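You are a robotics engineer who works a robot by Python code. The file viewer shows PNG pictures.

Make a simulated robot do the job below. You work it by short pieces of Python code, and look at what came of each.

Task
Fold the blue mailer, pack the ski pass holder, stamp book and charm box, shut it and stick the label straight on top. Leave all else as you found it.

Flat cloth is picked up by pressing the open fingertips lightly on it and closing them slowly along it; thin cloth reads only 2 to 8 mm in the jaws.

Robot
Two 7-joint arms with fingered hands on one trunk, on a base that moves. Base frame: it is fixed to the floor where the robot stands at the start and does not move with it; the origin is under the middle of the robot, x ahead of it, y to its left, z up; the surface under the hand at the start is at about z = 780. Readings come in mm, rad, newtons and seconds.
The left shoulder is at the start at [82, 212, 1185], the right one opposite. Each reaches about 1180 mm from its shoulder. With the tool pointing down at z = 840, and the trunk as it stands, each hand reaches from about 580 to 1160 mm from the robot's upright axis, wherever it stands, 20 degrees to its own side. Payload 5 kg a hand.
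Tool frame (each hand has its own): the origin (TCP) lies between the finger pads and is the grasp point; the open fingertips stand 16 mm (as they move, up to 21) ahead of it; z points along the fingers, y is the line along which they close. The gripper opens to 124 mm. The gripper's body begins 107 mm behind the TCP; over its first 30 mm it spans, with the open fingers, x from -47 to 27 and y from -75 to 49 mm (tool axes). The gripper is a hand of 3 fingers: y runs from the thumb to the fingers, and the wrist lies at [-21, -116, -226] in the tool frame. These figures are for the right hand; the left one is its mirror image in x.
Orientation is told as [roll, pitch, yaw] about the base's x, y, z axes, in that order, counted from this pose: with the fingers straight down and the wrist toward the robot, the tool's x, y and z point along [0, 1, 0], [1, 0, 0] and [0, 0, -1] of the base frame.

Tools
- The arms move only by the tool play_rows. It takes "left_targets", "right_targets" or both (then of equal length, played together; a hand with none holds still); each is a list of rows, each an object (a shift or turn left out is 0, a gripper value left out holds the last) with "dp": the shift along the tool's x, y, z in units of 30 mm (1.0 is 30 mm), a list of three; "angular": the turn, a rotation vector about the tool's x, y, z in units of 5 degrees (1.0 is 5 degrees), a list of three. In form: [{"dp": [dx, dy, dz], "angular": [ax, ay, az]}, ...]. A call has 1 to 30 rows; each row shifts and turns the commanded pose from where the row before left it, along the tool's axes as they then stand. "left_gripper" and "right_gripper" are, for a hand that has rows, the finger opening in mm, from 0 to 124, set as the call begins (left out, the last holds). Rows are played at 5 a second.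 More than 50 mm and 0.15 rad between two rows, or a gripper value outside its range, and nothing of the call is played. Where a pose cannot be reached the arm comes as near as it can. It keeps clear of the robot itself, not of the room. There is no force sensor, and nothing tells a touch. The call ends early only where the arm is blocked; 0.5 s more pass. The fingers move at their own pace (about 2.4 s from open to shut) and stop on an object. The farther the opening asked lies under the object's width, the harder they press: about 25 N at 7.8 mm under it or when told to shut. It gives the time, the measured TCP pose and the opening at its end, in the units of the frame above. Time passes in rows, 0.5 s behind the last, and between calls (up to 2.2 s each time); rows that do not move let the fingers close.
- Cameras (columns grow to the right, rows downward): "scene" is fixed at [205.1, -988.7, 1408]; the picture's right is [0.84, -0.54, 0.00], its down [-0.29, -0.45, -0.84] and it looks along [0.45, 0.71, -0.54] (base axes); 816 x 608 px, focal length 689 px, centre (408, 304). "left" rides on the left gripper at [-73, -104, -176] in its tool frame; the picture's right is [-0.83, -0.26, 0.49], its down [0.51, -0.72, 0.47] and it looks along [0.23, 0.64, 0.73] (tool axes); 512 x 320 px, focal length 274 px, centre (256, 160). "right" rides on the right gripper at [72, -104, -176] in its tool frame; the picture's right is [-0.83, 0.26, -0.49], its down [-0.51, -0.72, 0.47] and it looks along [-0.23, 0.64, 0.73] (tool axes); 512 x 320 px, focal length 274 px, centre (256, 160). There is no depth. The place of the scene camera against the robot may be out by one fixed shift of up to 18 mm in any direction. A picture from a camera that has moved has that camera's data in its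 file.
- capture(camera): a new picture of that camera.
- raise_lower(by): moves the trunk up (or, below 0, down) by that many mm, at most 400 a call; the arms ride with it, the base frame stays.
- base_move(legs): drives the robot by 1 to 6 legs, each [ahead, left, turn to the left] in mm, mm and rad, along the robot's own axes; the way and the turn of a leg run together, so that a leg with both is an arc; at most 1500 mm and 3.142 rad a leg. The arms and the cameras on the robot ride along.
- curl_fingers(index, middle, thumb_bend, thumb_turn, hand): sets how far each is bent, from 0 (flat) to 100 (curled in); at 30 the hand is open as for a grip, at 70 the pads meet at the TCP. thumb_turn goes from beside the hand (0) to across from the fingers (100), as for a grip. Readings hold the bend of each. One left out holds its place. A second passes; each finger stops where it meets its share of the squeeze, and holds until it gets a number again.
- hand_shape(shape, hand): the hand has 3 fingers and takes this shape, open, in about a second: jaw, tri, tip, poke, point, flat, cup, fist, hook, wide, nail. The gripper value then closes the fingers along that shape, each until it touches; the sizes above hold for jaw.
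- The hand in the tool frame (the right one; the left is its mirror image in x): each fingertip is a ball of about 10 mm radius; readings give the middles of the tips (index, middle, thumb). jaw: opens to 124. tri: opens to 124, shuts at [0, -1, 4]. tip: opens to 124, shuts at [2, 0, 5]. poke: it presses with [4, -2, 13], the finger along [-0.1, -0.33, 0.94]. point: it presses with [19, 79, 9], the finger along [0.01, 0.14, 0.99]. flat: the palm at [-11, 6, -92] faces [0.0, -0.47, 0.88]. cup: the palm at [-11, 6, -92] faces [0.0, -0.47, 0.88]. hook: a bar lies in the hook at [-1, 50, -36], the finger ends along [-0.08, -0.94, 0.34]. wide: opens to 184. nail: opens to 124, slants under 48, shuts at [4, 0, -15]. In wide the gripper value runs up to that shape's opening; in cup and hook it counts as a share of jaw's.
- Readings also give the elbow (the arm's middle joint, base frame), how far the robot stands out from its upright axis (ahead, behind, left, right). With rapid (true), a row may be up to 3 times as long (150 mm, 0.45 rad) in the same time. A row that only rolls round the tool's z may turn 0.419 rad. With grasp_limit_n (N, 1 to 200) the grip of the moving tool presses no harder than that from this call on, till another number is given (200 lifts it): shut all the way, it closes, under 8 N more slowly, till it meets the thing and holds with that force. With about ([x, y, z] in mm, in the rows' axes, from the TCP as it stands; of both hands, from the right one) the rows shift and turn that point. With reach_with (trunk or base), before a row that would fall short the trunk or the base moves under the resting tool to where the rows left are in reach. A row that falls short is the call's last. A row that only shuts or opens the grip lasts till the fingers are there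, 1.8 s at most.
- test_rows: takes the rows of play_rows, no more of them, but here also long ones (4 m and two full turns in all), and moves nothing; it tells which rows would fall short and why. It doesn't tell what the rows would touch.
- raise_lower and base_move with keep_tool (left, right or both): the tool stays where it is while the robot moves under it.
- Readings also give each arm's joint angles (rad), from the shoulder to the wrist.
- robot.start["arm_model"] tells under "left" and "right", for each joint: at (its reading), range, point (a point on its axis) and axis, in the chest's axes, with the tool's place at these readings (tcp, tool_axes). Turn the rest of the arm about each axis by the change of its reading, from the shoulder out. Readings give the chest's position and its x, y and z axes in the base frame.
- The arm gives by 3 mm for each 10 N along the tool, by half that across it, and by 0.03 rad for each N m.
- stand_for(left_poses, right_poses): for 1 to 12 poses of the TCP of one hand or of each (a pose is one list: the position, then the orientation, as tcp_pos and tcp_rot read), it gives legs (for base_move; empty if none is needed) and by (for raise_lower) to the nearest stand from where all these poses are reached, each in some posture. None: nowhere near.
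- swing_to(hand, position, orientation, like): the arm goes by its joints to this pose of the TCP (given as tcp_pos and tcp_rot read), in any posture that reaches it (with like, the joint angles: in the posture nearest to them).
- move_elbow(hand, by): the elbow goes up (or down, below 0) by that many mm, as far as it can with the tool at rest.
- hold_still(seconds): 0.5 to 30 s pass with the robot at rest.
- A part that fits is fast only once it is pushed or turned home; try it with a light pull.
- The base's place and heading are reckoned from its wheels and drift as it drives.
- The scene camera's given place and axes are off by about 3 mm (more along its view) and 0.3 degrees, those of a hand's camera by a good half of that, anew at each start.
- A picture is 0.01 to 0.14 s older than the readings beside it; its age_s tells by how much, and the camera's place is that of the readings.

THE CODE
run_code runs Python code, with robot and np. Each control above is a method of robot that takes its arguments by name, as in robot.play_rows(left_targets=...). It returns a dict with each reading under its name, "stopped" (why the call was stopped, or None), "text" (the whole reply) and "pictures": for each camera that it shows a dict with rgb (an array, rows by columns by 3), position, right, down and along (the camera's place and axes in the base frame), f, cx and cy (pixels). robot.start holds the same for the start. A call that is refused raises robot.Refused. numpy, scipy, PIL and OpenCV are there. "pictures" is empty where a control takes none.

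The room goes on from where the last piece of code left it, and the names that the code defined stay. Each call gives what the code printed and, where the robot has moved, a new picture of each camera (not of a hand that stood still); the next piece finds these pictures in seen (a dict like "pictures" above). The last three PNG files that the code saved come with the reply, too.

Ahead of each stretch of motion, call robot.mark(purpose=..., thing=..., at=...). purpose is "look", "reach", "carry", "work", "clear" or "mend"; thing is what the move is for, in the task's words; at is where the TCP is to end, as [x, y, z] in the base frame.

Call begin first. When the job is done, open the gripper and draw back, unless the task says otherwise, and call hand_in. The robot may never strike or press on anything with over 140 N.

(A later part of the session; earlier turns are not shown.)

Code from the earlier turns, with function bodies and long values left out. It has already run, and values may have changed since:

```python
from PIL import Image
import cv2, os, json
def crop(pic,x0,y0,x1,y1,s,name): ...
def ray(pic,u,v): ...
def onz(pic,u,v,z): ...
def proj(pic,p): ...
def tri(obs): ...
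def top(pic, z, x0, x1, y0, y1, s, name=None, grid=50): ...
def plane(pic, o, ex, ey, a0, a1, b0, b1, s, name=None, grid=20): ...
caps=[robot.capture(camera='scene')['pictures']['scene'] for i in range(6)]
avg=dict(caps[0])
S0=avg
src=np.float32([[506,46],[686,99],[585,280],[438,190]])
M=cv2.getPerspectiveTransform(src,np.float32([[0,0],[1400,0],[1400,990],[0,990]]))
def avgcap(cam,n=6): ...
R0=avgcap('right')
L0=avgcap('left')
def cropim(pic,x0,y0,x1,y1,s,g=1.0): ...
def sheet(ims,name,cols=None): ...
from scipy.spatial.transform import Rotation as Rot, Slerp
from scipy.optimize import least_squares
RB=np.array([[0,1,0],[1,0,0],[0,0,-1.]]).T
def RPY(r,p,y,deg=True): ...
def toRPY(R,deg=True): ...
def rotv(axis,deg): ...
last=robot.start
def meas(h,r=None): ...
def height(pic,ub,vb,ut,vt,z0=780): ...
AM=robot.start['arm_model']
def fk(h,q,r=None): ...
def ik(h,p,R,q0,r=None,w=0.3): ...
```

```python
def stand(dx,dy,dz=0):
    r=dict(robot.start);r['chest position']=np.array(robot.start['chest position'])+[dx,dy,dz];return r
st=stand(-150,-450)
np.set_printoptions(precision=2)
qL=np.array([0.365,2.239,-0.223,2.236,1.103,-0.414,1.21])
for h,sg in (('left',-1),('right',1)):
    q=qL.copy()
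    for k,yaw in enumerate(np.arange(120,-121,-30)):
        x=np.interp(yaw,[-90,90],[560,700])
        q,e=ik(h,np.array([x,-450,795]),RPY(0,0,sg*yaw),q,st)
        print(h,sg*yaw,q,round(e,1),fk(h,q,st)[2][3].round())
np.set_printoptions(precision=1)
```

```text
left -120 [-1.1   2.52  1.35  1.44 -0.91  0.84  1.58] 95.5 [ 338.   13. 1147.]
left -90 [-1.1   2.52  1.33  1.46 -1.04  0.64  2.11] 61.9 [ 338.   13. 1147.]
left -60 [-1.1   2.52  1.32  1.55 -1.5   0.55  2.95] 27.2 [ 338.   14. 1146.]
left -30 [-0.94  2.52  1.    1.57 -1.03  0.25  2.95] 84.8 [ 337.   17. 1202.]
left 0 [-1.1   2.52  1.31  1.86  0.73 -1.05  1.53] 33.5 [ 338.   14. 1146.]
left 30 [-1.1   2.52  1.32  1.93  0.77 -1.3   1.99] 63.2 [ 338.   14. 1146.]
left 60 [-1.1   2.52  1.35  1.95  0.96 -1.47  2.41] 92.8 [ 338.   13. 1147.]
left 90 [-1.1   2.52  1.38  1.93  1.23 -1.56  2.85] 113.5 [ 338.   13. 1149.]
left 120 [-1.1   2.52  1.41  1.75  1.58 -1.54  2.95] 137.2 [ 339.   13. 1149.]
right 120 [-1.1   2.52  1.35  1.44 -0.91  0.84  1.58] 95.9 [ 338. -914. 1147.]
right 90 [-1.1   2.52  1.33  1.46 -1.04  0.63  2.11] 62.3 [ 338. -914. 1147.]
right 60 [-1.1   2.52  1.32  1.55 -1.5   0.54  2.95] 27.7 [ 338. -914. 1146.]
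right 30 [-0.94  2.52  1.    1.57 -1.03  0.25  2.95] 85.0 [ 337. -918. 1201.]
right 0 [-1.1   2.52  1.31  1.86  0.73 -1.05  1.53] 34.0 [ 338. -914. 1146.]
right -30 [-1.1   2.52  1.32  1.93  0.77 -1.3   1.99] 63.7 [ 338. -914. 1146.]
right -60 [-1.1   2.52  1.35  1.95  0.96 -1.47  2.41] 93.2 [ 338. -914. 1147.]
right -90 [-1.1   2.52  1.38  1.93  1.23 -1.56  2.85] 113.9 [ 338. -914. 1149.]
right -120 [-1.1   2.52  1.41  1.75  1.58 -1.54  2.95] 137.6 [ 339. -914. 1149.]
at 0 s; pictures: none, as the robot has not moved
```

```python
def _rod(a,t):
    K=np.array([[0,-a[2],a[1]],[a[2],0,-a[0]],[-a[1],a[0],0]]);return np.eye(3)+np.sin(t)*K+(1-np.cos(t))*K@K
AMn={h:dict(a=[np.array(a)/np.linalg.norm(a) for a in AM[h]['axis']],p=np.array(AM[h]['point']),at=np.array(AM[h]['at']),rg=np.array(AM[h]['range']),tcp=np.array(AM[h]['tcp']),T=Rot.from_matrix(np.array(AM[h]['tool_axes']).T).as_matrix()) for h in AM}
def fk(h,q,r=None):
    r=r or last
    m=AMn[h];R=np.eye(3);t=np.zeros(3);pts=[];ax=[]
    for i in range(7):
        a=m['a'][i];p=m['p'][i]
        pts.append(R@p+t);ax.append(R@a)
        Ri=_rod(a,q[i]-m['at'][i]);t=R@(p-Ri@p)+t;R=R@Ri
    C=np.array(r['chest axes']).T;c=np.array(r['chest position'])
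    return C@(R@m['tcp']+t)+c,C@R@m['T'],np.array(pts)@C.T+c,np.array(ax)@C.T
def ik(h,p,R,q0,r=None,it=60,center=0.1):
    rg=AMn[h]['rg'];q=np.array(q0,float);mid=rg.mean(1);half=(rg[:,1]-rg[:,0])/2
    for k in range(it):
        pp,RR,pts,ax=fk(h,q,r)
        e=np.r_[p-pp,300*Rot.from_matrix(R@RR.T).as_rotvec()]
        J=np.r_[np.cross(ax,pp-pts).T,300*ax.T]
        Ji=J.T@np.linalg.inv(J@J.T+100*np.eye(6))
        u=(q-mid)/half
        dq=Ji@e+((np.eye(7)-Ji@J)@(-center*u**5*5) if k<it-10 else 0)
        dq*=min(1,.3/max(np.abs(dq).max(),1e-9))
        q=np.clip(q+dq,rg[:,0]+.03,rg[:,1]-.03)
    return q,np.linalg.norm(e)
np.set_printoptions(precision=2)
q0=np.array([0.8,1.1,-0.3,1.6,0.6,-1.0,0.6])
for h,sg in (('right',1),):
  for seq in (np.arange(0,136,22.5),np.arange(0,-121,-22.5)):
    q=q0.copy()
    for yaw in seq:
        x=np.interp(yaw,[-90,90],[560,700])
        q,e=ik(h,np.array([x,-450,795]),RPY(0,0,sg*yaw),q,st)
        print(h,sg*yaw,q,round(e,1),fk(h,q,st)[2][3].round())
np.set_printoptions(precision=1)
```

```text
right 0.0 [ 1.65  0.52 -1.34  1.78  0.58 -1.41  1.23] 0.0 [ 323. -870. 1001.]
right 22.5 [ 1.63  0.56 -1.27  1.72  0.74 -1.16  0.76] 0.0 [ 311. -887.  997.]
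right 45.0 [ 1.6   0.55 -1.18  1.59  1.04 -1.04  0.17] 0.0 [ 310. -882.  988.]
right 67.5 [ 1.61  0.48 -1.11  1.4   1.36 -1.09 -0.44] 0.0 [ 324. -854.  987.]
right 90.0 [ 1.66  0.37 -1.09  1.14  1.6  -1.27 -0.98] 0.0 [ 351. -807. 1002.]
right 112.5 [ 1.75  0.28 -1.17  0.92  1.75 -1.47 -1.42] 0.0 [ 375. -761. 1031.]
right 135.0 [ 1.84  0.14 -1.29  0.67  1.84 -1.69 -1.84] 0.0 [ 395. -697. 1064.]
right 0.0 [ 1.65  0.52 -1.34  1.78  0.58 -1.41  1.23] 0.0 [ 323. -870. 1001.]
right -22.5 [ 1.85  0.46 -1.6   1.78  0.67 -1.59  1.75] 0.0 [ 360. -844. 1069.]
right -45.0 [ 1.99  0.36 -1.77  1.73  0.9  -1.73  2.2 ] 0.0 [ 387. -800. 1123.]
right -67.5 [ 2.09  0.27 -1.9   1.64  1.18 -1.79  2.58] 0.0 [ 402. -755. 1164.]
right -90.0 [ 2.17  0.19 -2.    1.55  1.5  -1.78  2.92] 0.0 [ 408. -719. 1198.]
right -112.5 [ 2.33  0.05 -2.28  1.41  1.95 -1.6   2.97] 46.1 [ 404. -657. 1266.]
at 0 s; pictures: none, as the robot has not moved
```

```python
from scipy.interpolate import PchipInterpolator, CubicSpline
from scipy.spatial.transform import RotationSpline
cmd={h:meas(h) for h in ('left','right')}
def sync(h): cmd[h]=meas(h)
def dense(poses,n=200):
    """smooth curve through the poses -> dense list, and cumulative cost in mm / deg"""
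    Ps=np.array([p for p,R in poses],float);Rs=Rot.from_matrix([R for p,R in poses])
    d=np.maximum(np.maximum(np.linalg.norm(np.diff(Ps,axis=0),axis=1),(Rs[:-1].inv()*Rs[1:]).magnitude()*250),1e-3)
    s=np.r_[0,np.cumsum(d)];t=np.linspace(0,s[-1],n)
    if len(poses)==2: return Ps[0]+np.outer(t/s[-1],Ps[1]-Ps[0]),Slerp(s,Rs)(t)
    return PchipInterpolator(s,Ps)(t),Slerp(s,Rs)(t)
def path(h,wps,v=40,w=7.5,n=None,ease=True,start=None):
    Ps,Rs=dense([start or cmd[h]]+list(wps),400)
    c=np.r_[0,np.cumsum(np.maximum(np.linalg.norm(np.diff(Ps,axis=0),axis=1)/v,np.degrees((Rs[:-1].inv()*Rs[1:]).magnitude())/w)+1e-9)]
    N=n or max(1,int(np.ceil(c[-1]+(1 if ease and c[-1]>1.5 else 0))))
    wt=np.ones(N)
    if ease and N>2: wt[0]=.55;wt[-1]=.45
    u=np.minimum(np.cumsum(wt)/wt.sum()*c[-1],c[-1])
    Pn=np.stack([np.interp(u,c,Ps[:,k]) for k in range(3)],1);Rn=Slerp(c,Rs)(u).as_matrix()
    return list(zip(Pn,Rn))
def torows(start,poses):
    p,R=start;rows=[]
    for p2,R2 in poses:
        rows.append({'dp':[float(x) for x in R.T@(np.array(p2)-p)/30],'angular':[float(x) for x in np.degrees(Rot.from_matrix(R.T@R2).as_rotvec())/5]});p,R=np.array(p2),R2
    return rows
def status(hs=('left','right')):
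    for h in hs:
        p,R=meas(h)
        print(h,'tcp',p,'rpy',toRPY(R),'| off cmd',p-cmd[h][0],np.degrees(Rot.from_matrix(R@cmd[h][1].T).as_rotvec()),'| open',last[h+'_opening'],last[h+'_shape'],last[h+'_bend'])
        print('   tips',last[h+'_fingertips'],'->',(p+np.array(last[h+'_fingertips'])@R.T).round(1).tolist(),'q',last[h+'_joint angles'],'elbow',last[h+'_elbow'])
def upd(r):
    global last
    last={**last,**r}
    if r.get('stopped'): print('STOPPED:',r['stopped'])
    return r
def play(left=None,right=None,lg=None,rg=None,quiet=False,**kw):
    n=max(len(left or []),len(right or []));ps={}
    for h,l in (('left',left),('right',right)):
        if l: ps[h]=list(l)+[l[-1]]*(n-len(l))
    for i in range(0,n,30):
        a={h+'_targets':torows(cmd[h],l[i:i+30]) for h,l in ps.items()}
        if i==0:
            if lg is not None:a['left_gripper']=lg
            if rg is not None:a['right_gripper']=rg
        r=upd(robot.play_rows(**a,**kw))
        for h,l in ps.items(): cmd[h]=(np.array(l[i:i+30][-1][0]),l[i:i+30][-1][1])
        if r.get('stopped'): print(r['text']);break
    if not quiet: status(list(ps))
    return r
def test(left=None,right=None):
    for h,l in (('left',left),('right',right)):
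        if l:
            k=int(np.ceil(len(l)/30));ll=l[k-1::k]
            if len(l)%k: ll=ll+[l[-1]]
            print(h,len(l),robot.test_rows(**{h+'_targets':torows(cmd[h],ll)})['text'])
def at(pt,R,off): return (np.array(pt,float)-R@np.array(off,float),R)
st=stand(-150,-400)
np.set_printoptions(precision=2)
q=np.array([0.2,0.9,-0.5,2.2,0.3,0,0.3])
for tip,pit,yaw in (((400,-490,760),-58,30),((400,-490,760),-58,45),((450,-490,900),-50,30),((640,-490,830),-40,25)):
    p,R=at(tip,RPY(0,pit,yaw),[0,131,-24]);q,e=ik('right',p,R,q,st);print(tip,p,q,round(e,1),fk('right',q,st)[2][[3,5]].round().tolist())
q=q0.copy()
for tip,pit,yaw in (((830,-385,790),-10,-60),((740,-385,790),-10,-60),((740,-385,790),-15,-75)):
    p,R=at(tip,RPY(0,pit,yaw),[0,0,4]);q,e=ik('left',p,R,q,st);print(tip,p,q,round(e,1),fk('left',q,st)[2][[3,5]].round().tolist(),p+R@[-73,-104,-176])
np.set_printoptions(precision=1)
```

```text
(400, -490, 760) [ 357.51 -514.53  636.19] [ 0.07  0.54 -0.33  1.96  0.18  0.33  0.11] 0.0 [[-227.0, -846.0, 797.0], [149.0, -659.0, 657.0]]
(400, -490, 760) [ 365.3  -524.7   636.19] [ 0.27  0.81 -0.54  1.88  0.19  0.47  0.3 ] 0.0 [[-131.0, -944.0, 844.0], [202.0, -718.0, 657.0]]
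(450, -490, 900) [ 393.   -522.91  784.22] [ 0.13  0.63 -0.21  2.32  0.27 -0.19  0.19] 0.0 [[-193.0, -886.0, 811.0], [190.0, -665.0, 840.0]]
(640, -490, 830) [ 563.03 -525.89  727.41] [ 0.56  0.55 -0.38  2.    0.3  -0.43  0.24] 0.0 [[-27.0, -853.0, 772.0], [360.0, -644.0, 826.0]]
(830, -385, 790) [ 829.65 -384.4   793.94] [ 1.61  0.26 -0.85  0.88  1.38 -1.02 -0.77] 0.0 [[355.0, -90.0, 982.0], [772.0, -241.0, 996.0]] [ 699.94 -305.73  949.21]
(740, -385, 790) [ 739.65 -384.4   793.94] [ 1.5   0.45 -0.92  1.3   1.32 -0.98 -0.51] 0.0 [[308.0, -8.0, 948.0], [682.0, -241.0, 996.0]] [ 609.94 -305.73  949.21]
(740, -385, 790) [ 739.73 -384.    793.86] [ 1.49  0.38 -0.8   1.15  1.54 -1.12 -0.94] 0.0 [[314.0, -34.0, 939.0], [716.0, -214.0, 982.0]] [ 631.43 -261.86  936.95]
at 0 s; pictures: none, as the robot has not moved
```

```python
robot.mark(purpose='reach',thing='blue mailer',at=[682,-239,905])
upd(robot.base_move(legs=[[-150,-400,0]]))
sync('left');sync('right');status();print(last['robot x, y, heading'],last['chest position'])
```

```text
left tcp [ 685.4 -228.9  905.7] rpy [ 0.1  0.1 -0.1] | off cmd [0. 0. 0.] [0. 0. 0.] | open 123.5 jaw [30.0, 30.0, 30.0, 97.0]
   tips [[-8.5, 71.1, 3.5], [16.1, 70.7, 4.3], [-0.5, -71.9, 1.6]] -> [[756.5, -237.5, 902.0], [756.1, -212.9, 901.3], [613.5, -229.3, 904.2]] q [1.232, 0.257, -0.304, 1.773, 0.262, -1.735, 0.344] elbow [256.6, -65.8, 847.9]
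right tcp [ 452.6 -818.4  963.5] rpy [ 0.1 -0.1 -0.1] | off cmd [0. 0. 0.] [0. 0. 0.] | open 123.7 jaw [30.0, 30.0, 30.0, 97.0]
   tips [[9.6, 71.2, 3.6], [-15.8, 71.9, 5.0], [0.1, -72.5, 2.3]] -> [[523.8, -808.9, 960.1], [524.5, -834.3, 958.6], [380.1, -818.2, 961.1]] q [0.365, 2.239, -0.223, 2.236, 1.103, -0.414, 1.21] elbow [19.4, -980.9, 1464.0]
[-146.5, -388.1, -0.0] [-83.1, -388.5, 1194.6]
at 4 s; pictures: scene, right, left
```

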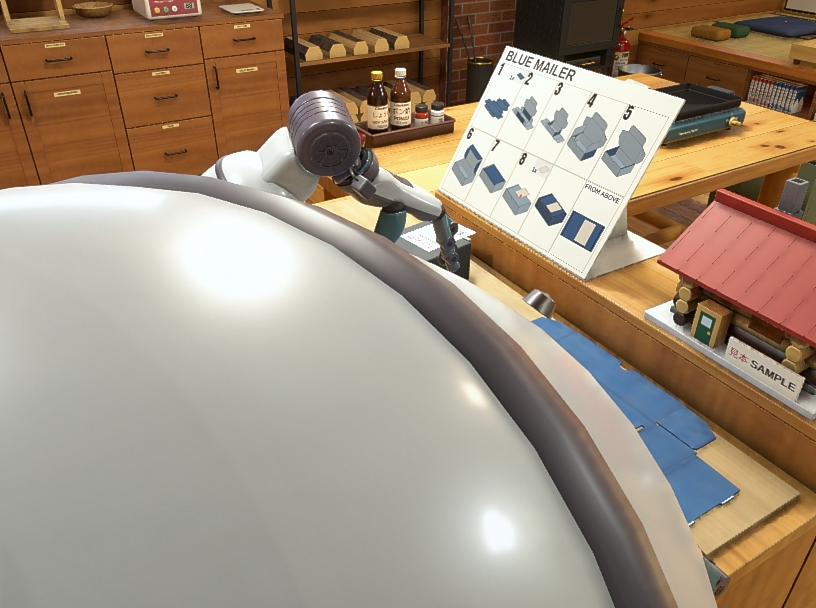

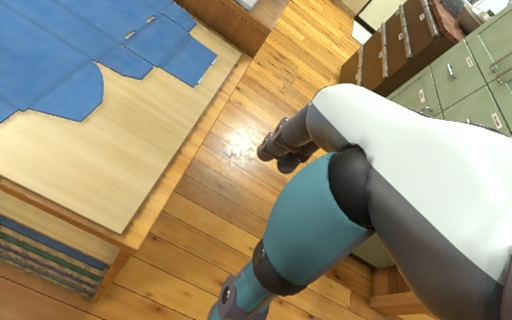

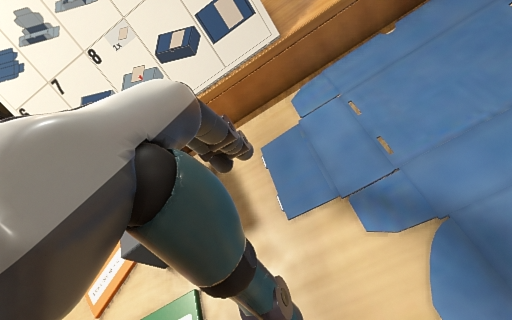

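```python
L1=avgcap('left');R1=avgcap('right');S1=avgcap('scene')
top(L1,780,560,960,-560,-160,3,'a.png',20)
top(R1,780,420,960,-840,-400,2.4,'b.png',20)
crop(L1,250,0,512,300,4.5,'c.png')
```

```text
at 4 s; pictures: a.png, b.png, c.png
```

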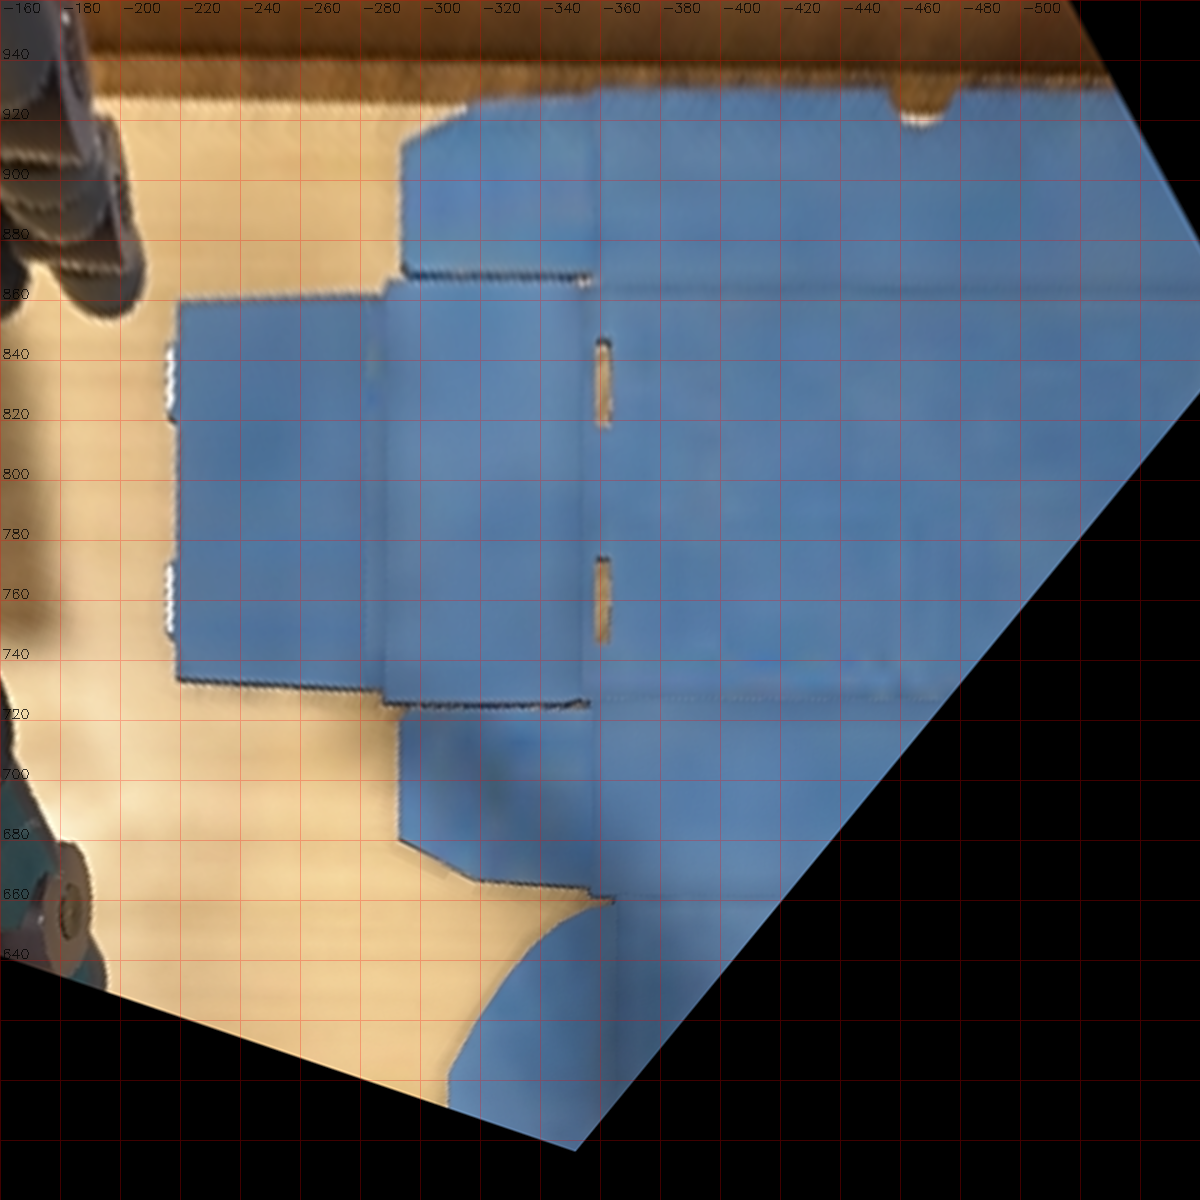

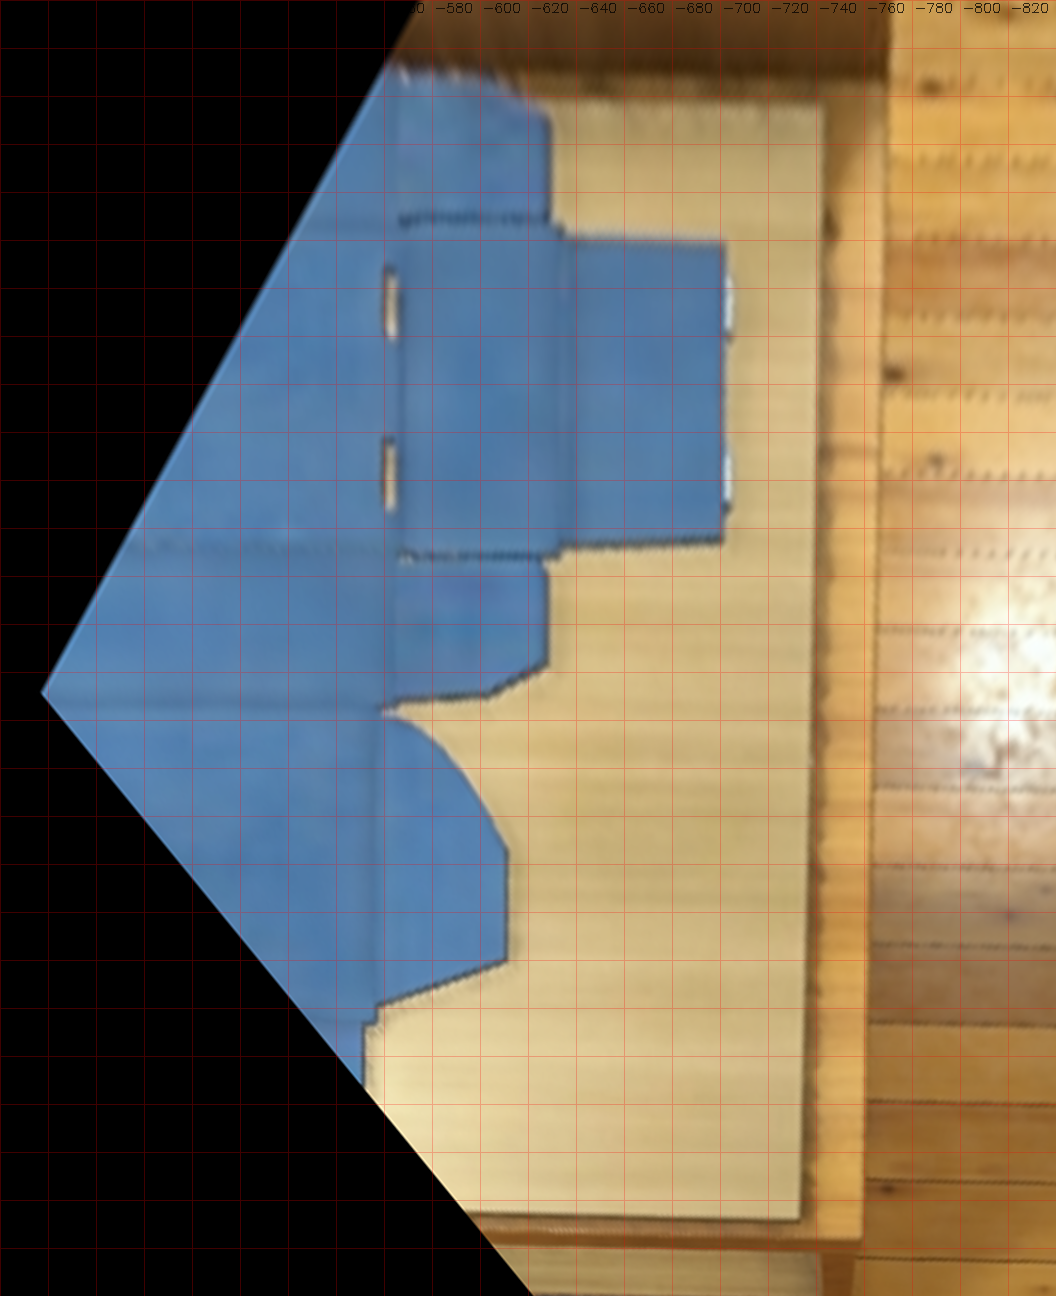

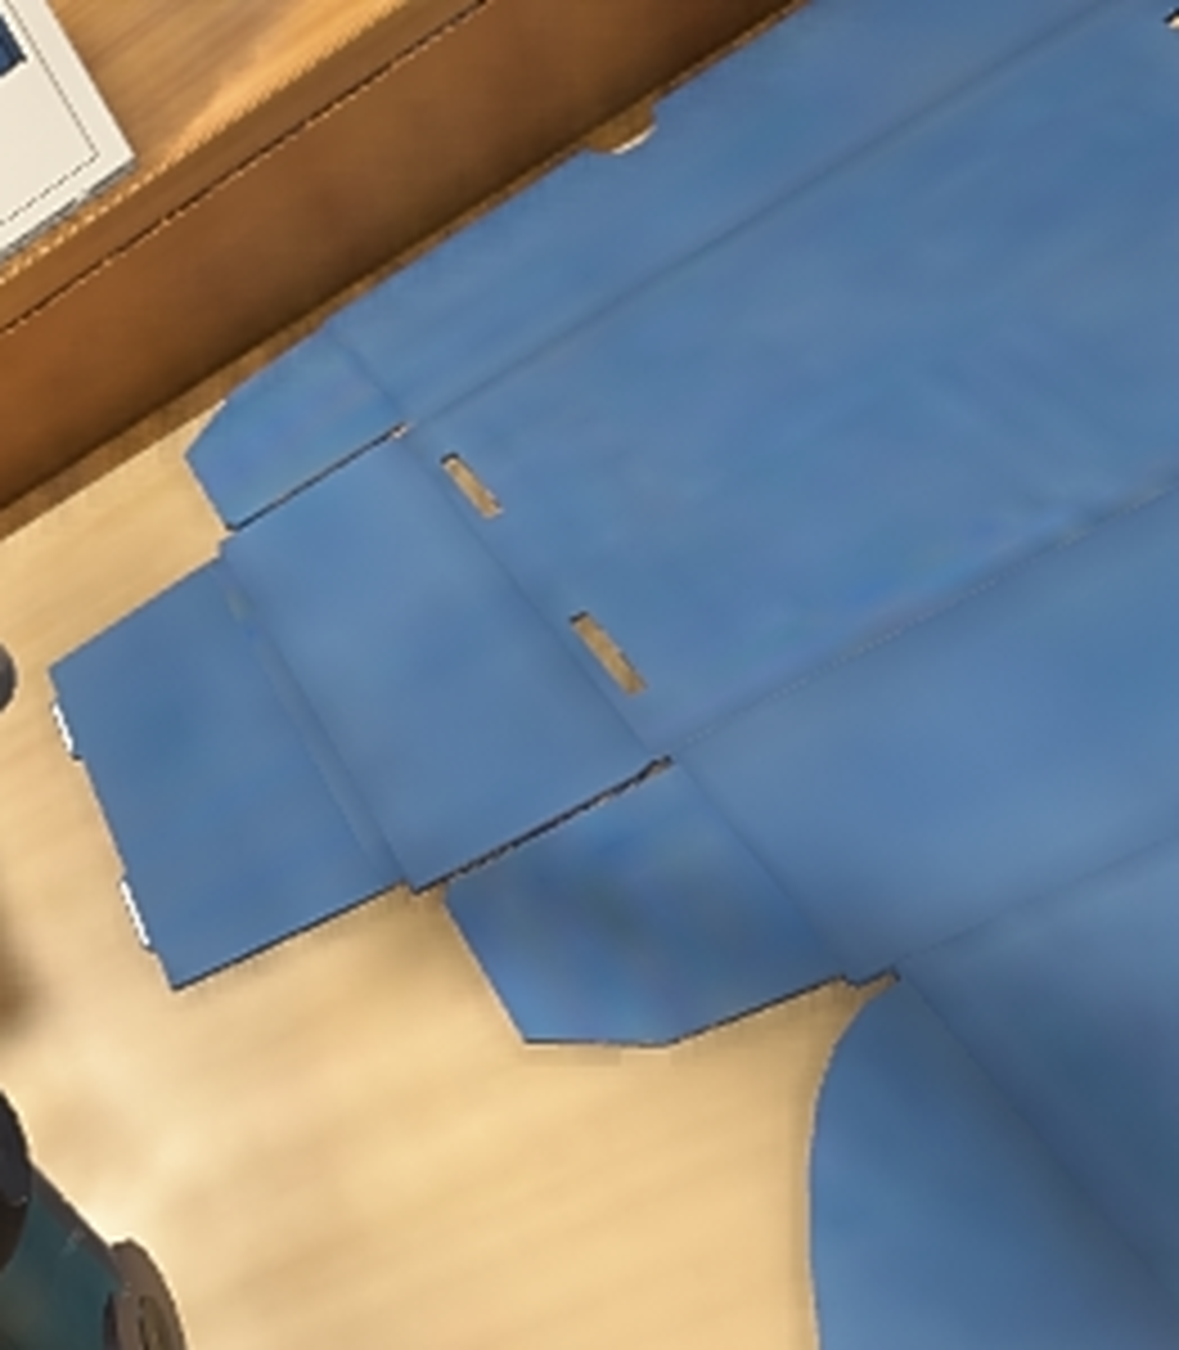

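```python
from scipy.ndimage import map_coordinates
G=dict(a=67.5,b=109.5,hf=66,hb=66,bw=106,el=64,e0=4,e1=63,e2=61,e2l=39,e3=47,ho=66,so=71,br=6,hi=63,si0=66,si1=63,ld=131,lw=99,wl=55,w0=4,w1=58,w2=106,w3=124,fl=58,fw=93,fr=20,sy=103,sw=2.7,s0=21.5,s1=50.5)
ANG=['F','B','L','T','FE+','FE-','BE+','BE-','W+','W-','O+','O-','R+','R-','I+','I-']
def child(fr,org,out,ang):
    # fr=(o,ex,ey,n); crease through org (local 2d), panel runs along local dir out; returns frame: ex=outward, ey=the other local axis
    o,ex,ey,n=fr;o2=o+org[0]*ex+org[1]*ey
    d=out[0]*ex+out[1]*ey;e=ey if out[0] else ex
    c,s=np.cos(np.radians(ang)),np.sin(np.radians(ang))
    return (o2,c*d+s*n,e,c*n-s*d)
def frames(s,g=None):
    g=g or G;R=Rot.from_euler('xyz',[s.get('rx',0),s.get('ry',0),s['yaw']],degrees=True).as_matrix()
    F={'base':(np.array([s['x'],s['y'],s['z']]),R[:,0],R[:,1],R[:,2])}
    F['F']=child(F['base'],(g['a'],0),(1,0),s['F']);F['B']=child(F['base'],(-g['a'],0),(-1,0),s['B'])
    F['L']=child(F['B'],(g['hb'],0),(1,0),s['L']);F['T']=child(F['L'],(g['ld'],0),(1,0),s['T'])
    for k,sg in (('+',1),('-',-1)):
        F['FE'+k]=child(F['F'],(0,sg*g['bw']),(0,sg),s['FE'+k]);F['BE'+k]=child(F['B'],(0,sg*g['bw']),(0,sg),s['BE'+k])
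        F['W'+k]=child(F['L'],(0,sg*g['lw']),(0,sg),s['W'+k])
        F['O'+k]=child(F['base'],(0,sg*g['b']),(0,sg),s['O'+k]);F['R'+k]=child(F['O'+k],(g['ho'],0),(1,0),s['R'+k]);F['I'+k]=child(F['R'+k],(g['br'],0),(1,0),s['I'+k])
    return F
def polys(g=None):
    g=g or G;rect=lambda l,w:[(0,-w),(l,-w),(l,w),(0,w)]
    Pn={'base':[(-g['a'],-g['b']),(g['a'],-g['b']),(g['a'],g['b']),(-g['a'],g['b'])],'F':[(0,-g['bw']),(g['hf'],-g['bw']),(g['hf'],-11),(g['hf']-11,-5),(g['hf']-11,5),(g['hf'],11),(g['hf'],g['bw']),(0,g['bw'])],'B':rect(g['hb'],g['bw']),'L':rect(g['ld'],g['lw'])}
    r=g['fr'];arc=[(g['fl']-r+r*np.sin(t),g['fw']-r+r*np.cos(t)) for t in np.linspace(0,np.pi/2,4)]
    Pn['T']=[(0,-g['fw'])]+[(x,-y) for x,y in arc]+arc[::-1]+[(0,g['fw'])]
    for k in '+-':
        Pn['FE'+k]=Pn['BE'+k]=[(0,g['e0']),(g['el'],g['e0']),(g['el'],g['e3']),(g['e2l'],g['e2']),(0,g['e1'])]
        Pn['W'+k]=[(0,g['w0']),(14,g['w0']+g.get('wa',5)),(28,g['w0']+g.get('wb',15)),(42,g['w0']+g.get('wc',32)),(g['wl'],g['w1']),(g['wl'],g['w2']),(0,g['w3'])]
        Pn['O'+k]=rect(g['ho'],g['so']);Pn['R'+k]=rect(g['br'],g['si0']);Pn['I'+k]=[(0,-g['si0']),(g['hi'],-g['si1']),(g['hi'],g['si1']),(0,g['si0'])]
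    return Pn
def loc(fr,a,b,n=0): return fr[0]+np.multiply.outer(a,fr[1])+np.multiply.outer(b,fr[2])+np.multiply.outer(n,fr[3])
def panels3(s,g=None):
    F=frames(s,g);return {k:loc(F[k],*np.array(v).T,np.zeros(len(v))) for k,v in polys(g).items()}
def slots3(s,g=None):
    g=g or G;F=frames(s,g)['base']
    return [loc(F,sx*np.array([g['s0'],g['s1'],g['s1'],g['s0']]),sy*(g['sy']+g['sw']*np.array([-1,-1,1,1])),np.zeros(4)) for sx in(1,-1) for sy in (1,-1)]
def overlay(pic,s,box=None,sc=3,extra=(),g=None,gam=1.0):
    H,W=pic['rgb'].shape[:2];box=box or (0,0,W,H)
    im=np.array(cropim(pic,*box,sc,gam))
    for pl in (list(panels3(s,g).values())+slots3(s,g) if s else []):
        if (((pl-pic['position'])@pic['along'])<20).any():continue
        uv=(proj(pic,pl)-box[:2])*sc-.5
        cv2.polylines(im,[(uv*16).astype(np.int32)],True,(255,40,40),1,cv2.LINE_AA,4)
    for e in extra:
        p,r=e if len(e)==2 else (e,2)
        d=(np.array(p)-pic['position'])@pic['along']
        if d>20:
            uv=(proj(pic,p)-box[:2])*sc-.5;cv2.circle(im,tuple((uv*16).astype(int).tolist()),int(16*r*pic['f']/d*sc),(0,255,0),1,cv2.LINE_AA,4)
    return Image.fromarray(im)
def adj(pic,d):
    # d = shift(3), small rotation(3, deg, base axes)
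    R=Rot.from_rotvec(np.radians(d[3:6])).as_matrix();o=dict(pic)
    o['position']=np.array(pic['position'])+d[:3]
    for k in('right','down','along'):o[k]=R@np.array(pic[k])
    return o
EDG={'F':[1,5],'T':[0,1,2,3,4,5,6,7,8],'FE':[1,2,3],'BE':[1,2,3],'W':[1,2,3,4,5],'I':[0,1,2]}
def samples(s,g,ts=(.2,.35,.5,.65,.8)):
    Pn=panels3(s,g);A=[];B=[];C=[]
    for k,pl in Pn.items():
        for i in EDG.get(k.rstrip('+-'),[]):
            for t in ts: A.append(pl[i]*(1-t)+pl[(i+1)%len(pl)]*t);B.append(pl[(i+1)%len(pl)]-pl[i]);C.append(pl.mean(0))
    return np.array(A),np.array(B),np.array(C)
def findedges(pic,A,B,C,rng):
    bl=pic['rgb'][...,2].astype(float)-pic['rgb'][...,0];H,W=bl.shape
    uv=proj(pic,A);t=proj(pic,A+B*.01)-uv;n=np.c_[-t[:,1],t[:,0]];n/=np.linalg.norm(n,axis=1)[:,None]
    n*=np.sign(((uv-proj(pic,C))*n).sum(1))[:,None];out=[];d=np.arange(-rng,rng+.01,.1)
    for i in range(len(A)):
        if not(rng+2<uv[i,0]<W-rng-2 and rng+2<uv[i,1]<H-rng-2) or (A[i]-pic['position'])@pic['along']<30:continue
        q=uv[i]+np.outer(d,n[i])-.5;v=map_coordinates(bl,[q[:,1],q[:,0]],order=1)
        hi,lo=v[:8].mean(),v[-8:].mean()
        if hi<35 or lo>-35:continue
        k=np.argmax(v<(hi+lo)/2);out.append((i,uv[i]+d[k]*n[i],n[i]))
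    return out
s0=dict(x=796,y=-464,z=781.5,yaw=0,**{k:0. for k in ANG})
pics=[S0,R0,L1,R1];cor=np.zeros((4,6));cor[0,:3]=[7,8,1];cor[1,:3]=[0,5,0]
gk=['a','hf','bw','el','e1','e2','e2l','e3','hi','si0','si1','ld','wl','w1','w2','w3','fl','fw','fr','wa','wb','wc'];G.update(wa=5,wb=15,wc=32)
ak=['F','B','L','T','FE+','FE-','BE+','BE-','W+','W-','O+','O-','I+','I-'];sk=['x','y','z','yaw']
x0=np.r_[[s0[k] for k in sk+ak],[G[k] for k in gk],cor.ravel()];x=x0.copy()
sig=np.r_[50,50,3,5,[3]*len(ak),[4]*len(gk),12,12,12,.25,.25,.25,8,8,1.5,.17,.17,.4,[1.5,1.5,1.5,.17,.17,.17]*2]
def unpack(x):
    s=dict(s0);s.update(zip(sk+ak,x));g=dict(G);g.update(zip(gk,x[len(sk+ak):]));return s,g,x[-24:].reshape(4,6)
for rng in (7,5,3.5,3):
    s,g,c=unpack(x);ABC=samples(s,g);E=[findedges(adj(p,c[i]),*ABC,rng) for i,p in enumerate(pics)]
    def f(x):
        s,g,c=unpack(x);A=samples(s,g)[0];r=[]
        for i,p in enumerate(pics):
            uv=proj(adj(p,c[i]),A);r+=[(uv[j]-q)@n/.4 for j,q,n in E[i]]
        return np.r_[r,(x-x0)/sig]
    sol=least_squares(f,x,loss='soft_l1');x=sol.x;print(rng,[len(e) for e in E],np.std(sol.fun[:-len(x)])*.4)
s,g,c=unpack(x);print({k:round(float(v),1) for k,v in s.items()});print({k:round(float(v),1) for k,v in g.items()});print(c.round(2).tolist())
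overlay(adj(S0,c[0]),s,(320,290,760,560),3,g=g).save('a.png');overlay(adj(L1,c[2]),s,(250,0,512,320),4,g=g).save('b.png')
```

```text
7 [188, 80, 67, 69] 0.21723749095782496
5 [190, 83, 67, 69] 0.18617491526333774
3.5 [191, 84, 67, 72] 0.15291927824884619
3 [190, 85, 67, 72] 0.13520457324085144
{'x': 790.7, 'y': -462.1, 'z': 786.3, 'yaw': -0.2, 'F': 0.7, 'B': -0.3, 'L': 0.1, 'T': -0.2, 'FE+': -0.2, 'FE-': -0.5, 'BE+': 0.1, 'BE-': -0.7, 'W+': 0.4, 'W-': -0.7, 'O+': -0.3, 'O-': -0.4, 'R+': 0.0, 'R-': 0.0, 'I+': 0.8, 'I-': 0.6}
{'a': 64.3, 'b': 109.5, 'hf': 65.8, 'hb': 66.0, 'bw': 104.9, 'el': 63.7, 'e0': 4.0, 'e1': 64.1, 'e2': 61.7, 'e2l': 38.2, 'e3': 47.8, 'ho': 66.0, 'so': 71.0, 'br': 6.0, 'hi': 59.7, 'si0': 64.4, 'si1': 61.6, 'ld': 129.8, 'lw': 99.0, 'wl': 53.0, 'w0': 4.0, 'w1': 57.8, 'w2': 104.3, 'w3': 123.6, 'fl': 56.9, 'fw': 93.5, 'fr': 20.5, 'sy': 103.0, 'sw': 2.7, 's0': 21.5, 's1': 50.5, 'wa': 2.6, 'wb': 14.3, 'wc': 33.3}
[[3.22, 11.3, 1.37, 0.04, -0.2, 0.11], [0.82, 7.23, -0.19, 0.04, 0.08, -0.02], [1.52, 0.22, -2.35, -0.06, 0.0, -0.02], [-1.43, -0.35, 0.97, -0.07, -0.02, 0.08]]
at 4 s; pictures: a.png, b.png
```

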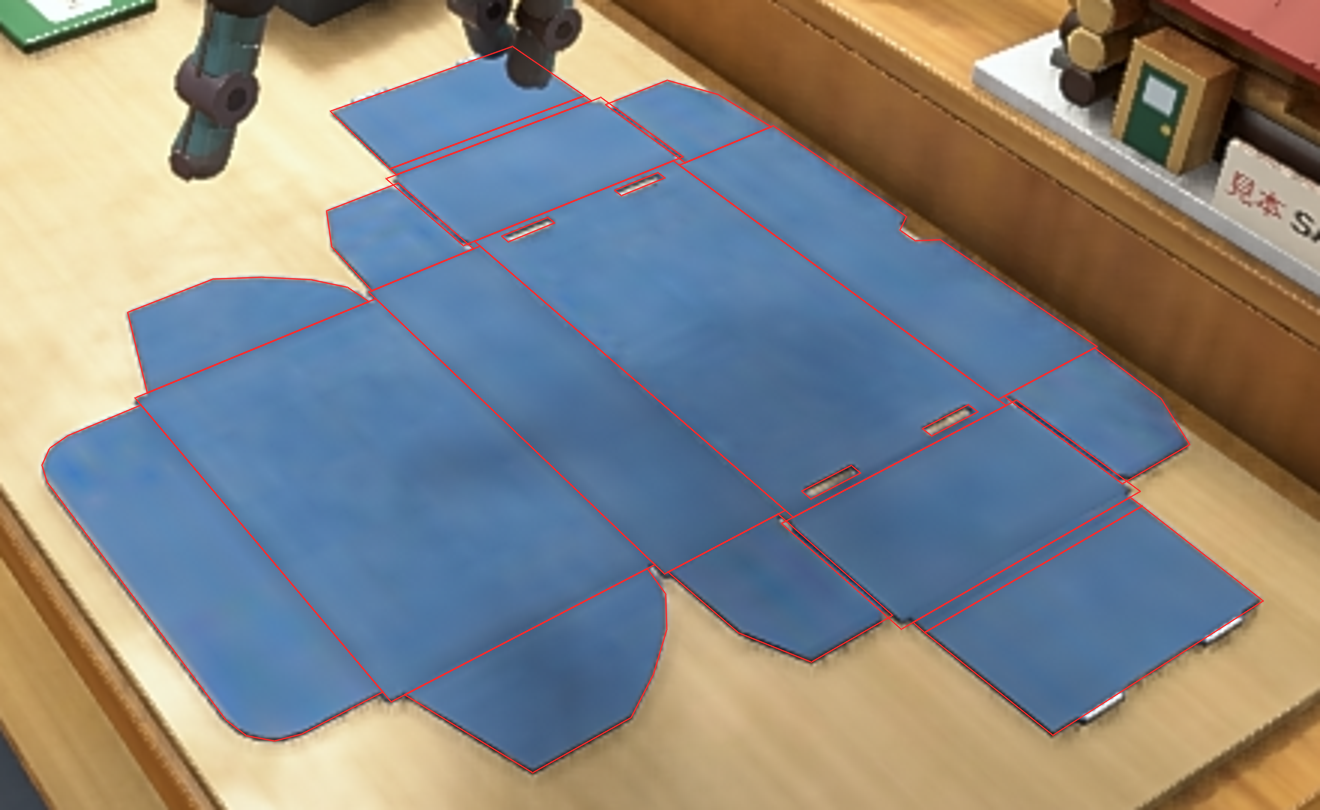

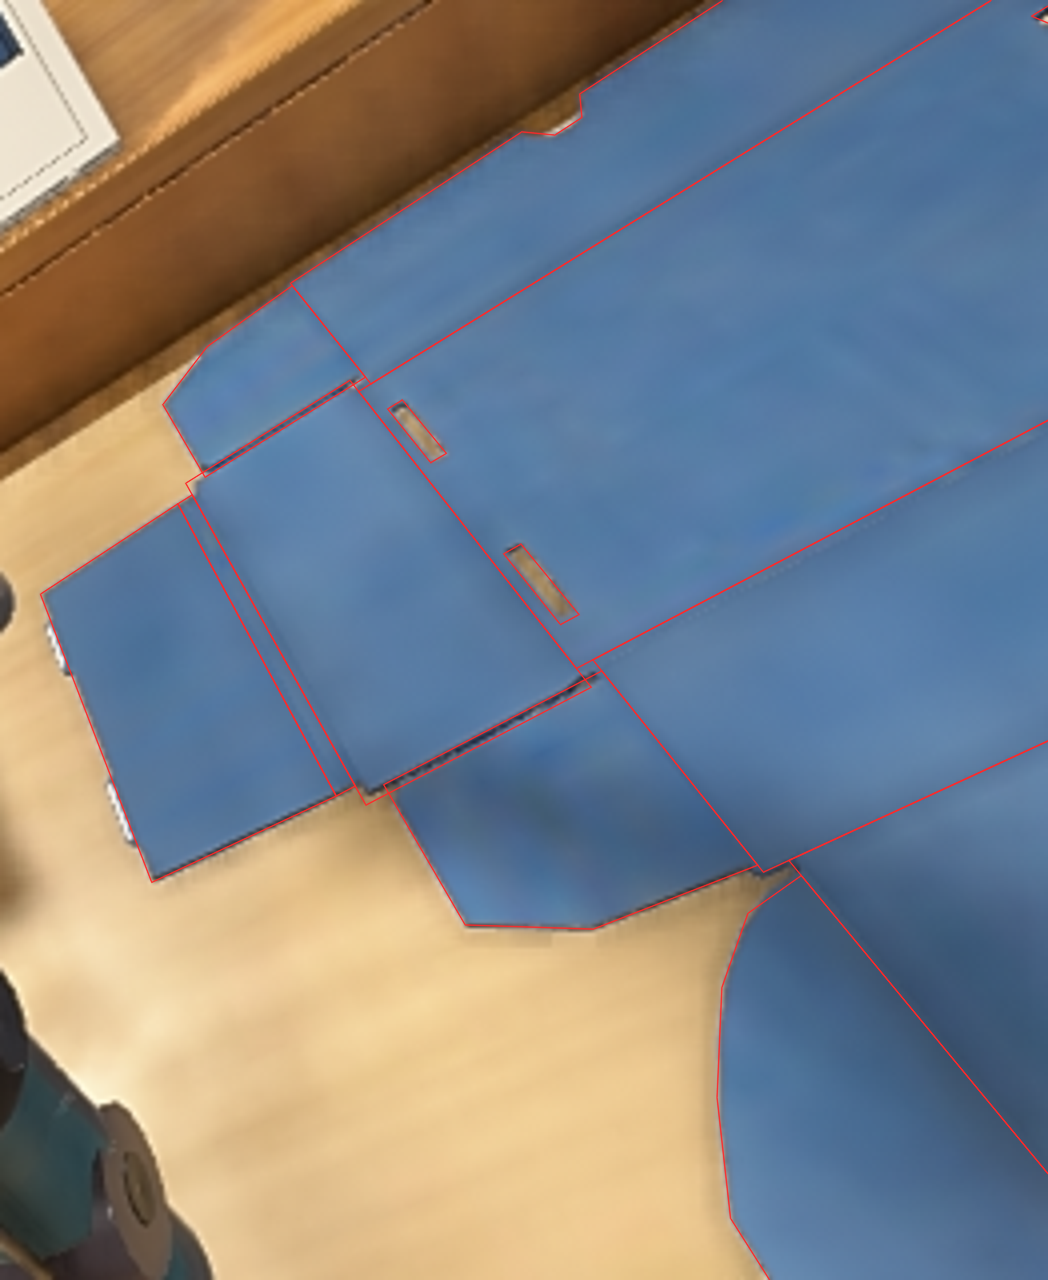

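```python
G.update(g);G.update(a=65.7,b=109,hf=64.5,hb=64.5,e0=3,e1=62.7,e2=60.3,e3=46.4,ho=64.5,so=68,br=5.5,hi=62.2,s0=21.5,s1=49.5)
SC=c[0].copy();B=dict(s0);B.update(x=s['x'],y=s['y'],z=785.5,yaw=s['yaw'])
robot.mark(purpose='reach',thing='blue mailer',at=[760,-300,800])
upd(robot.hand_shape(shape='flat',hand='left'));upd(robot.hand_shape(shape='flat',hand='right'));status()
```

```text
left tcp [ 687.3 -226.8  904.7] rpy [ 0.   0.1 -0.1] | off cmd [ 1.9  2.1 -1. ] [-0.1  0.   0. ] | open 0.0 flat [0.0, 0.0, 70.0, 0.0]
   tips [[-16.4, 117.0, -27.7], [15.4, 130.8, -24.5], [-50.0, 69.7, -57.7]] -> [[804.3, -243.3, 932.2], [818.2, -211.5, 928.9], [757.1, -276.9, 962.3]] q [1.232, 0.257, -0.302, 1.773, 0.262, -1.735, 0.344] elbow [261.3, -62.2, 848.6]
right tcp [ 453.  -817.6  962.6] rpy [-0.  -0.1 -0.2] | off cmd [ 0.4  0.8 -0.9] [-0.1  0.1 -0.1] | open 0.0 flat [0.0, 2.0, 32.0, 12.0]
   tips [[16.3, 117.2, -28.5], [-15.5, 126.2, -19.1], [59.0, 64.6, -56.0]] -> [[570.2, -801.8, 991.2], [579.1, -833.6, 981.8], [517.8, -758.9, 1018.7]] q [0.365, 2.239, -0.223, 2.236, 1.103, -0.414, 1.21] elbow [20.0, -979.3, 1463.0]
at 6 s; pictures: scene, right, left
```

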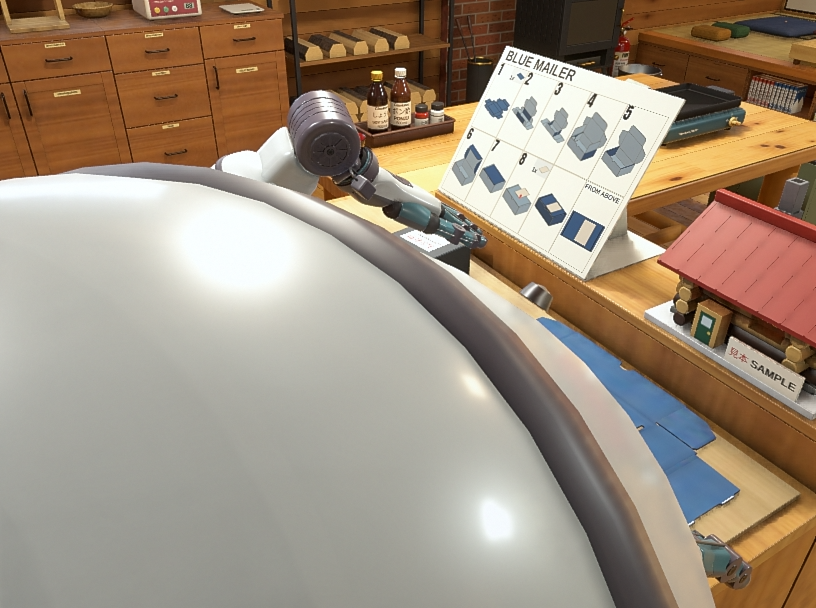

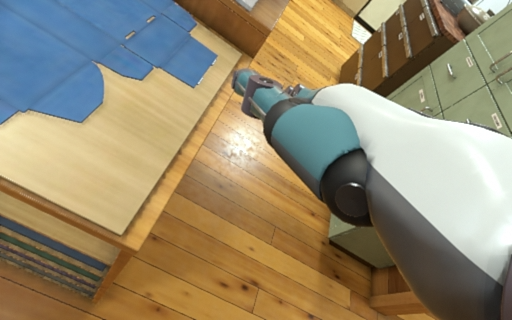

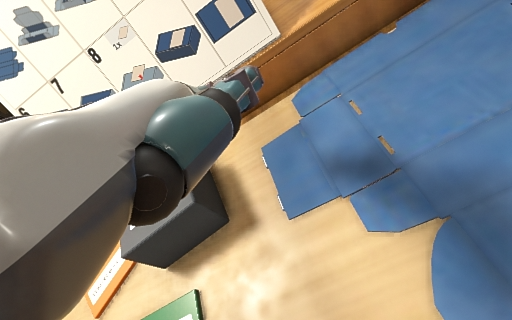

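```python
print(last['robot x, y, heading'],last['chest position'],last['chest axes']);print(last['text'])
def caps2sph(cs):
    out=[]
    for nm,a,b,r0,r1 in cs:
        a,b=np.array(a,float),np.array(b,float);n=max(1,int(np.linalg.norm(b-a)/(.6*min(r0,r1)))+1)
        for t in np.linspace(0,1,n+1):out.append((nm,a+(b-a)*t,r0+(r1-r0)*t))
    return out
BODY=[('wrist',(-21,-116,-226),(-21,-116,-226),65,65),('wrist',(-21,-116,-226),(-21,-72,-168),50,48),('wrist',(-18,-60,-150),(-12,-38,-127),36,33),
 ('palm',(12,-35,-122),(16,42,-78),18,15),('palm',(-18,-35,-122),(-18,45,-78),18,15),('cam',(76,-112,-185),(40,-110,-185),26,20)]
FING={'flat':[('index',(16,42,-70),(16.3,117,-28),13,10),('middle',(-15.5,46,-70),(-15.4,130.8,-24.5),13,10),('thumb',(22,-28,-106),(42,15,-85),19,15),('thumb',(42,15,-85),(50,69.7,-57.7),14,10)]}
def spheres(h,p,R,fing,q=None,r=None):
    sp=caps2sph(BODY+(FING[fing] if isinstance(fing,str) else fing));m=np.array([-1 if h=='left' else 1,1,1])
    C=np.array([s[1]*m for s in sp])@R.T+p;names=[s[0] for s in sp];rad=[s[2] for s in sp]
    if q is not None:
        pts=fk(h,q,r)[2]
        for t in np.linspace(.15,1,10): C=np.r_[C,[pts[5]+(pts[3]-pts[5])*t]];names.append('forearm');rad.append(68)
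    return np.array(names),C,np.array(rad)
def polyd(P2,poly):
    poly=np.array(poly,float);a=poly;b=np.roll(poly,-1,0);d=b-a
    t=np.clip(((P2[:,None]-a)*d).sum(-1)/np.maximum((d*d).sum(-1),1e-9),0,1)
    dist=np.linalg.norm(P2[:,None]-a-t[...,None]*d,axis=-1).min(1)
    cond=((a[:,1]>P2[:,None,1])!=(b[:,1]>P2[:,None,1]))&(P2[:,None,0]<a[:,0]+(P2[:,None,1]-a[:,1])*d[:,0]/np.where(d[:,1]==0,1e-9,d[:,1]))
    return np.where(cond.sum(1)%2==1,0,dist)
ZT=783.5
OBST={'mat':((452,-738,700),(925,300,ZT)),'table':((444,-765,0),(945,320,776)),'riser':((935,-765,700),(1200,100,845)),'disp':((770,-145,700),(900,-15,857)),'cabin':((945,-640,800),(1200,-310,1040)),'board':((945,-290,800),(1200,100,1100))}
def clear(sp,s,thr=15,skip=()):
    names,C,rad=sp;res={}
    def add(k,d):
        for nm in set(names):
            v=d[names==nm].min()
            if v<thr:res[(str(nm),k)]=round(float(v),1)
    if s:
        F=frames(s)
        for k,pl in polys().items():
            if k in skip:continue
            o,ex,ey,n=F[k];D=C-o;add(k,np.hypot(polyd(np.c_[D@ex,D@ey],pl),np.maximum(np.abs(D@n+.8)-.8,0))-rad)
    for k,(lo,hi) in OBST.items():
        if k not in skip: add(k,np.linalg.norm(np.maximum(np.maximum(np.array(lo)-C,C-np.array(hi)),0),axis=1)-rad)
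    return res
FI,FM=np.array([16.3,117,-28]),np.array([-15.4,130.8,-24.5])
def mir(h,v): return np.array(v,float)*[-1 if h=='left' else 1,1,1]
def flatR(h,yaw,tilt,roll=0):
    # fingers point along yaw, tilt deg below level; roll>0 lowers the index side
    return RPY(0,tilt-28,yaw)@rotv([0,.883,.469],roll*(-1 if h=='right' else 1))
def levelroll(h,yaw,tilt):
    rs=np.arange(-40,40,.1);return rs[np.argmin([abs((flatR(h,yaw,tilt,r)@mir(h,FI-FM))[2]) for r in rs])]
rl=levelroll('left',-65,35);RL=flatR('left',-65,35,rl);print(rl,toRPY(RL))
Bs=dict(B);Bs['x']=B['x']-130
offL=mir('left',(FI+FM)/2)
for x in (B['x'],Bs['x']):
    p,R=at([x+25,B['y']+80,795.5],RL,offL);q,e=ik('left',p,R,q0);print(p,q.round(2).tolist(),e,fk('left',q)[2][[3,5]].round().tolist(),p+R@mir('left',FI),p+R@mir('left',FM))
    print(clear(spheres('left',p,R,'flat',q),None,30))
for th in (60,90,110,120,130,140): print(th,clear(spheres('left',p,R,'flat',q),{**Bs,'B':th},25,skip=('base','mat','table','O+')))
```

```text
[-146.3, -387.8, -0.0] [-82.3, -388.6, 1195.5] [[0.8574, -0.0017, -0.5147], [0.0019, 1.0, 0.0], [0.5147, -0.001, 0.8574]]
time: 5.6
left_tcp_pos: [687.3, -226.8, 904.7]
left_tcp_rot: [0.0, 0.002, -0.001]
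left_opening: 0.0
left_shape: flat
left_bend: [0.0, 0.0, 70.0, 0.0]
left_fingertips: [[-16.4, 117.0, -27.7], [15.4, 130.8, -24.5], [-50.0, 69.7, -57.7]]
left_joint angles: [1.232, 0.257, -0.302, 1.773, 0.262, -1.735, 0.344]
left_elbow: [261.3, -62.2, 848.6]
right_tcp_pos: [453.0, -817.6, 962.6]
right_tcp_rot: [0.0, -0.001, -0.004]
right_opening: 0.0
right_shape: flat
right_bend: [0.0, 2.0, 32.0, 12.0]
right_fingertips: [[16.3, 117.2, -28.5], [-15.5, 126.2, -19.1], [59.0, 64.6, -56.0]]
right_joint angles: [0.365, 2.239, -0.223, 2.236, 1.103, -0.414, 1.21]
right_elbow: [20.0, -979.3, 1463.0]
trunk travel left (down, up): [-379.0, 184.0]
robot x, y, heading: [-146.3, -387.8, -0.0]
stands out: [978.0, 277.0, 403.0, 687.0]
chest position: [-82.3, -388.6, 1195.5]
chest axes: [[0.8574, -0.0017, -0.5147], [0.0019, 1.0, 0.0], [0.5147, -0.001, 0.8574]]
11.600000000000733 [  9.6   7.5 -70.5]
[ 778.1 -261.5  786. ] [1.66, 0.47, -1.06, 1.13, 1.32, -1.16, -0.8] 4.43353511220487e-13 [[339.0, 13.0, 1009.0], [734.0, -186.0, 1025.0]] [ 798.4 -380.8  795.5] [ 833.1 -383.3  795.5]
{('index', 'mat'): 2.0, ('middle', 'mat'): 2.0, ('index', 'table'): 9.5, ('middle', 'table'): 9.5}
[ 648.1 -261.5  786. ] [1.57, 0.71, -1.12, 1.62, 1.26, -1.13, -0.51] 2.915188936582897e-13 [[274.0, 108.0, 1000.0], [604.0, -186.0, 1025.0]] [ 668.4 -380.8  795.5] [ 703.1 -383.3  795.5]
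{('index', 'mat'): 2.0, ('middle', 'mat'): 2.0, ('index', 'table'): 9.5, ('middle', 'table'): 9.5}
60 {('middle', 'F'): 15.7}
90 {('middle', 'F'): 15.7, ('thumb', 'B'): 12.6, ('thumb', 'L'): 22.6, ('thumb', 'BE+'): 0.3, ('thumb', 'W+'): 15.1}
110 {('middle', 'F'): 15.7, ('thumb', 'B'): -1.2, ('thumb', 'L'): 13.0, ('index', 'BE+'): 10.2, ('thumb', 'BE+'): -11.3, ('palm', 'BE+'): 9.9, ('index', 'W+'): 15.3, ('thumb', 'W+'): 9.9, ('palm', 'W+'): 6.0}
120 {('middle', 'F'): 15.7, ('index', 'B'): 18.3, ('thumb', 'B'): -5.3, ('index', 'L'): 22.1, ('thumb', 'L'): 11.8, ('index', 'BE+'): 2.8, ('thumb', 'BE+'): -10.0, ('palm', 'BE+'): 5.5, ('index', 'W+'): 6.7, ('middle', 'W+'): 20.7, ('thumb', 'W+'): 11.6, ('palm', 'W+'): -1.1}
130 {('middle', 'F'): 15.7, ('index', 'B'): 9.8, ('thumb', 'B'): -1.7, ('index', 'L'): 13.8, ('thumb', 'L'): 13.5, ('index', 'BE+'): -1.6, ('thumb', 'BE+'): -3.2, ('palm', 'BE+'): 6.9, ('index', 'W+'): 0.9, ('middle', 'W+'): 4.7, ('thumb', 'W+'): 16.1, ('palm', 'W+'): -3.1}
140 {('middle', 'F'): 15.7, ('index', 'B'): 1.7, ('thumb', 'B'): 5.2, ('index', 'L'): 5.4, ('middle', 'L'): 20.6, ('thumb', 'L'): 18.3, ('index', 'BE+'): -4.5, ('thumb', 'BE+'): 4.4, ('palm', 'BE+'): 13.8, ('index', 'W+'): -4.4, ('middle', 'W+'): -6.8, ('thumb', 'W+'): 21.0, ('palm', 'W+'): -5.7}
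at 6 s; pictures: none, as the robot has not moved
```

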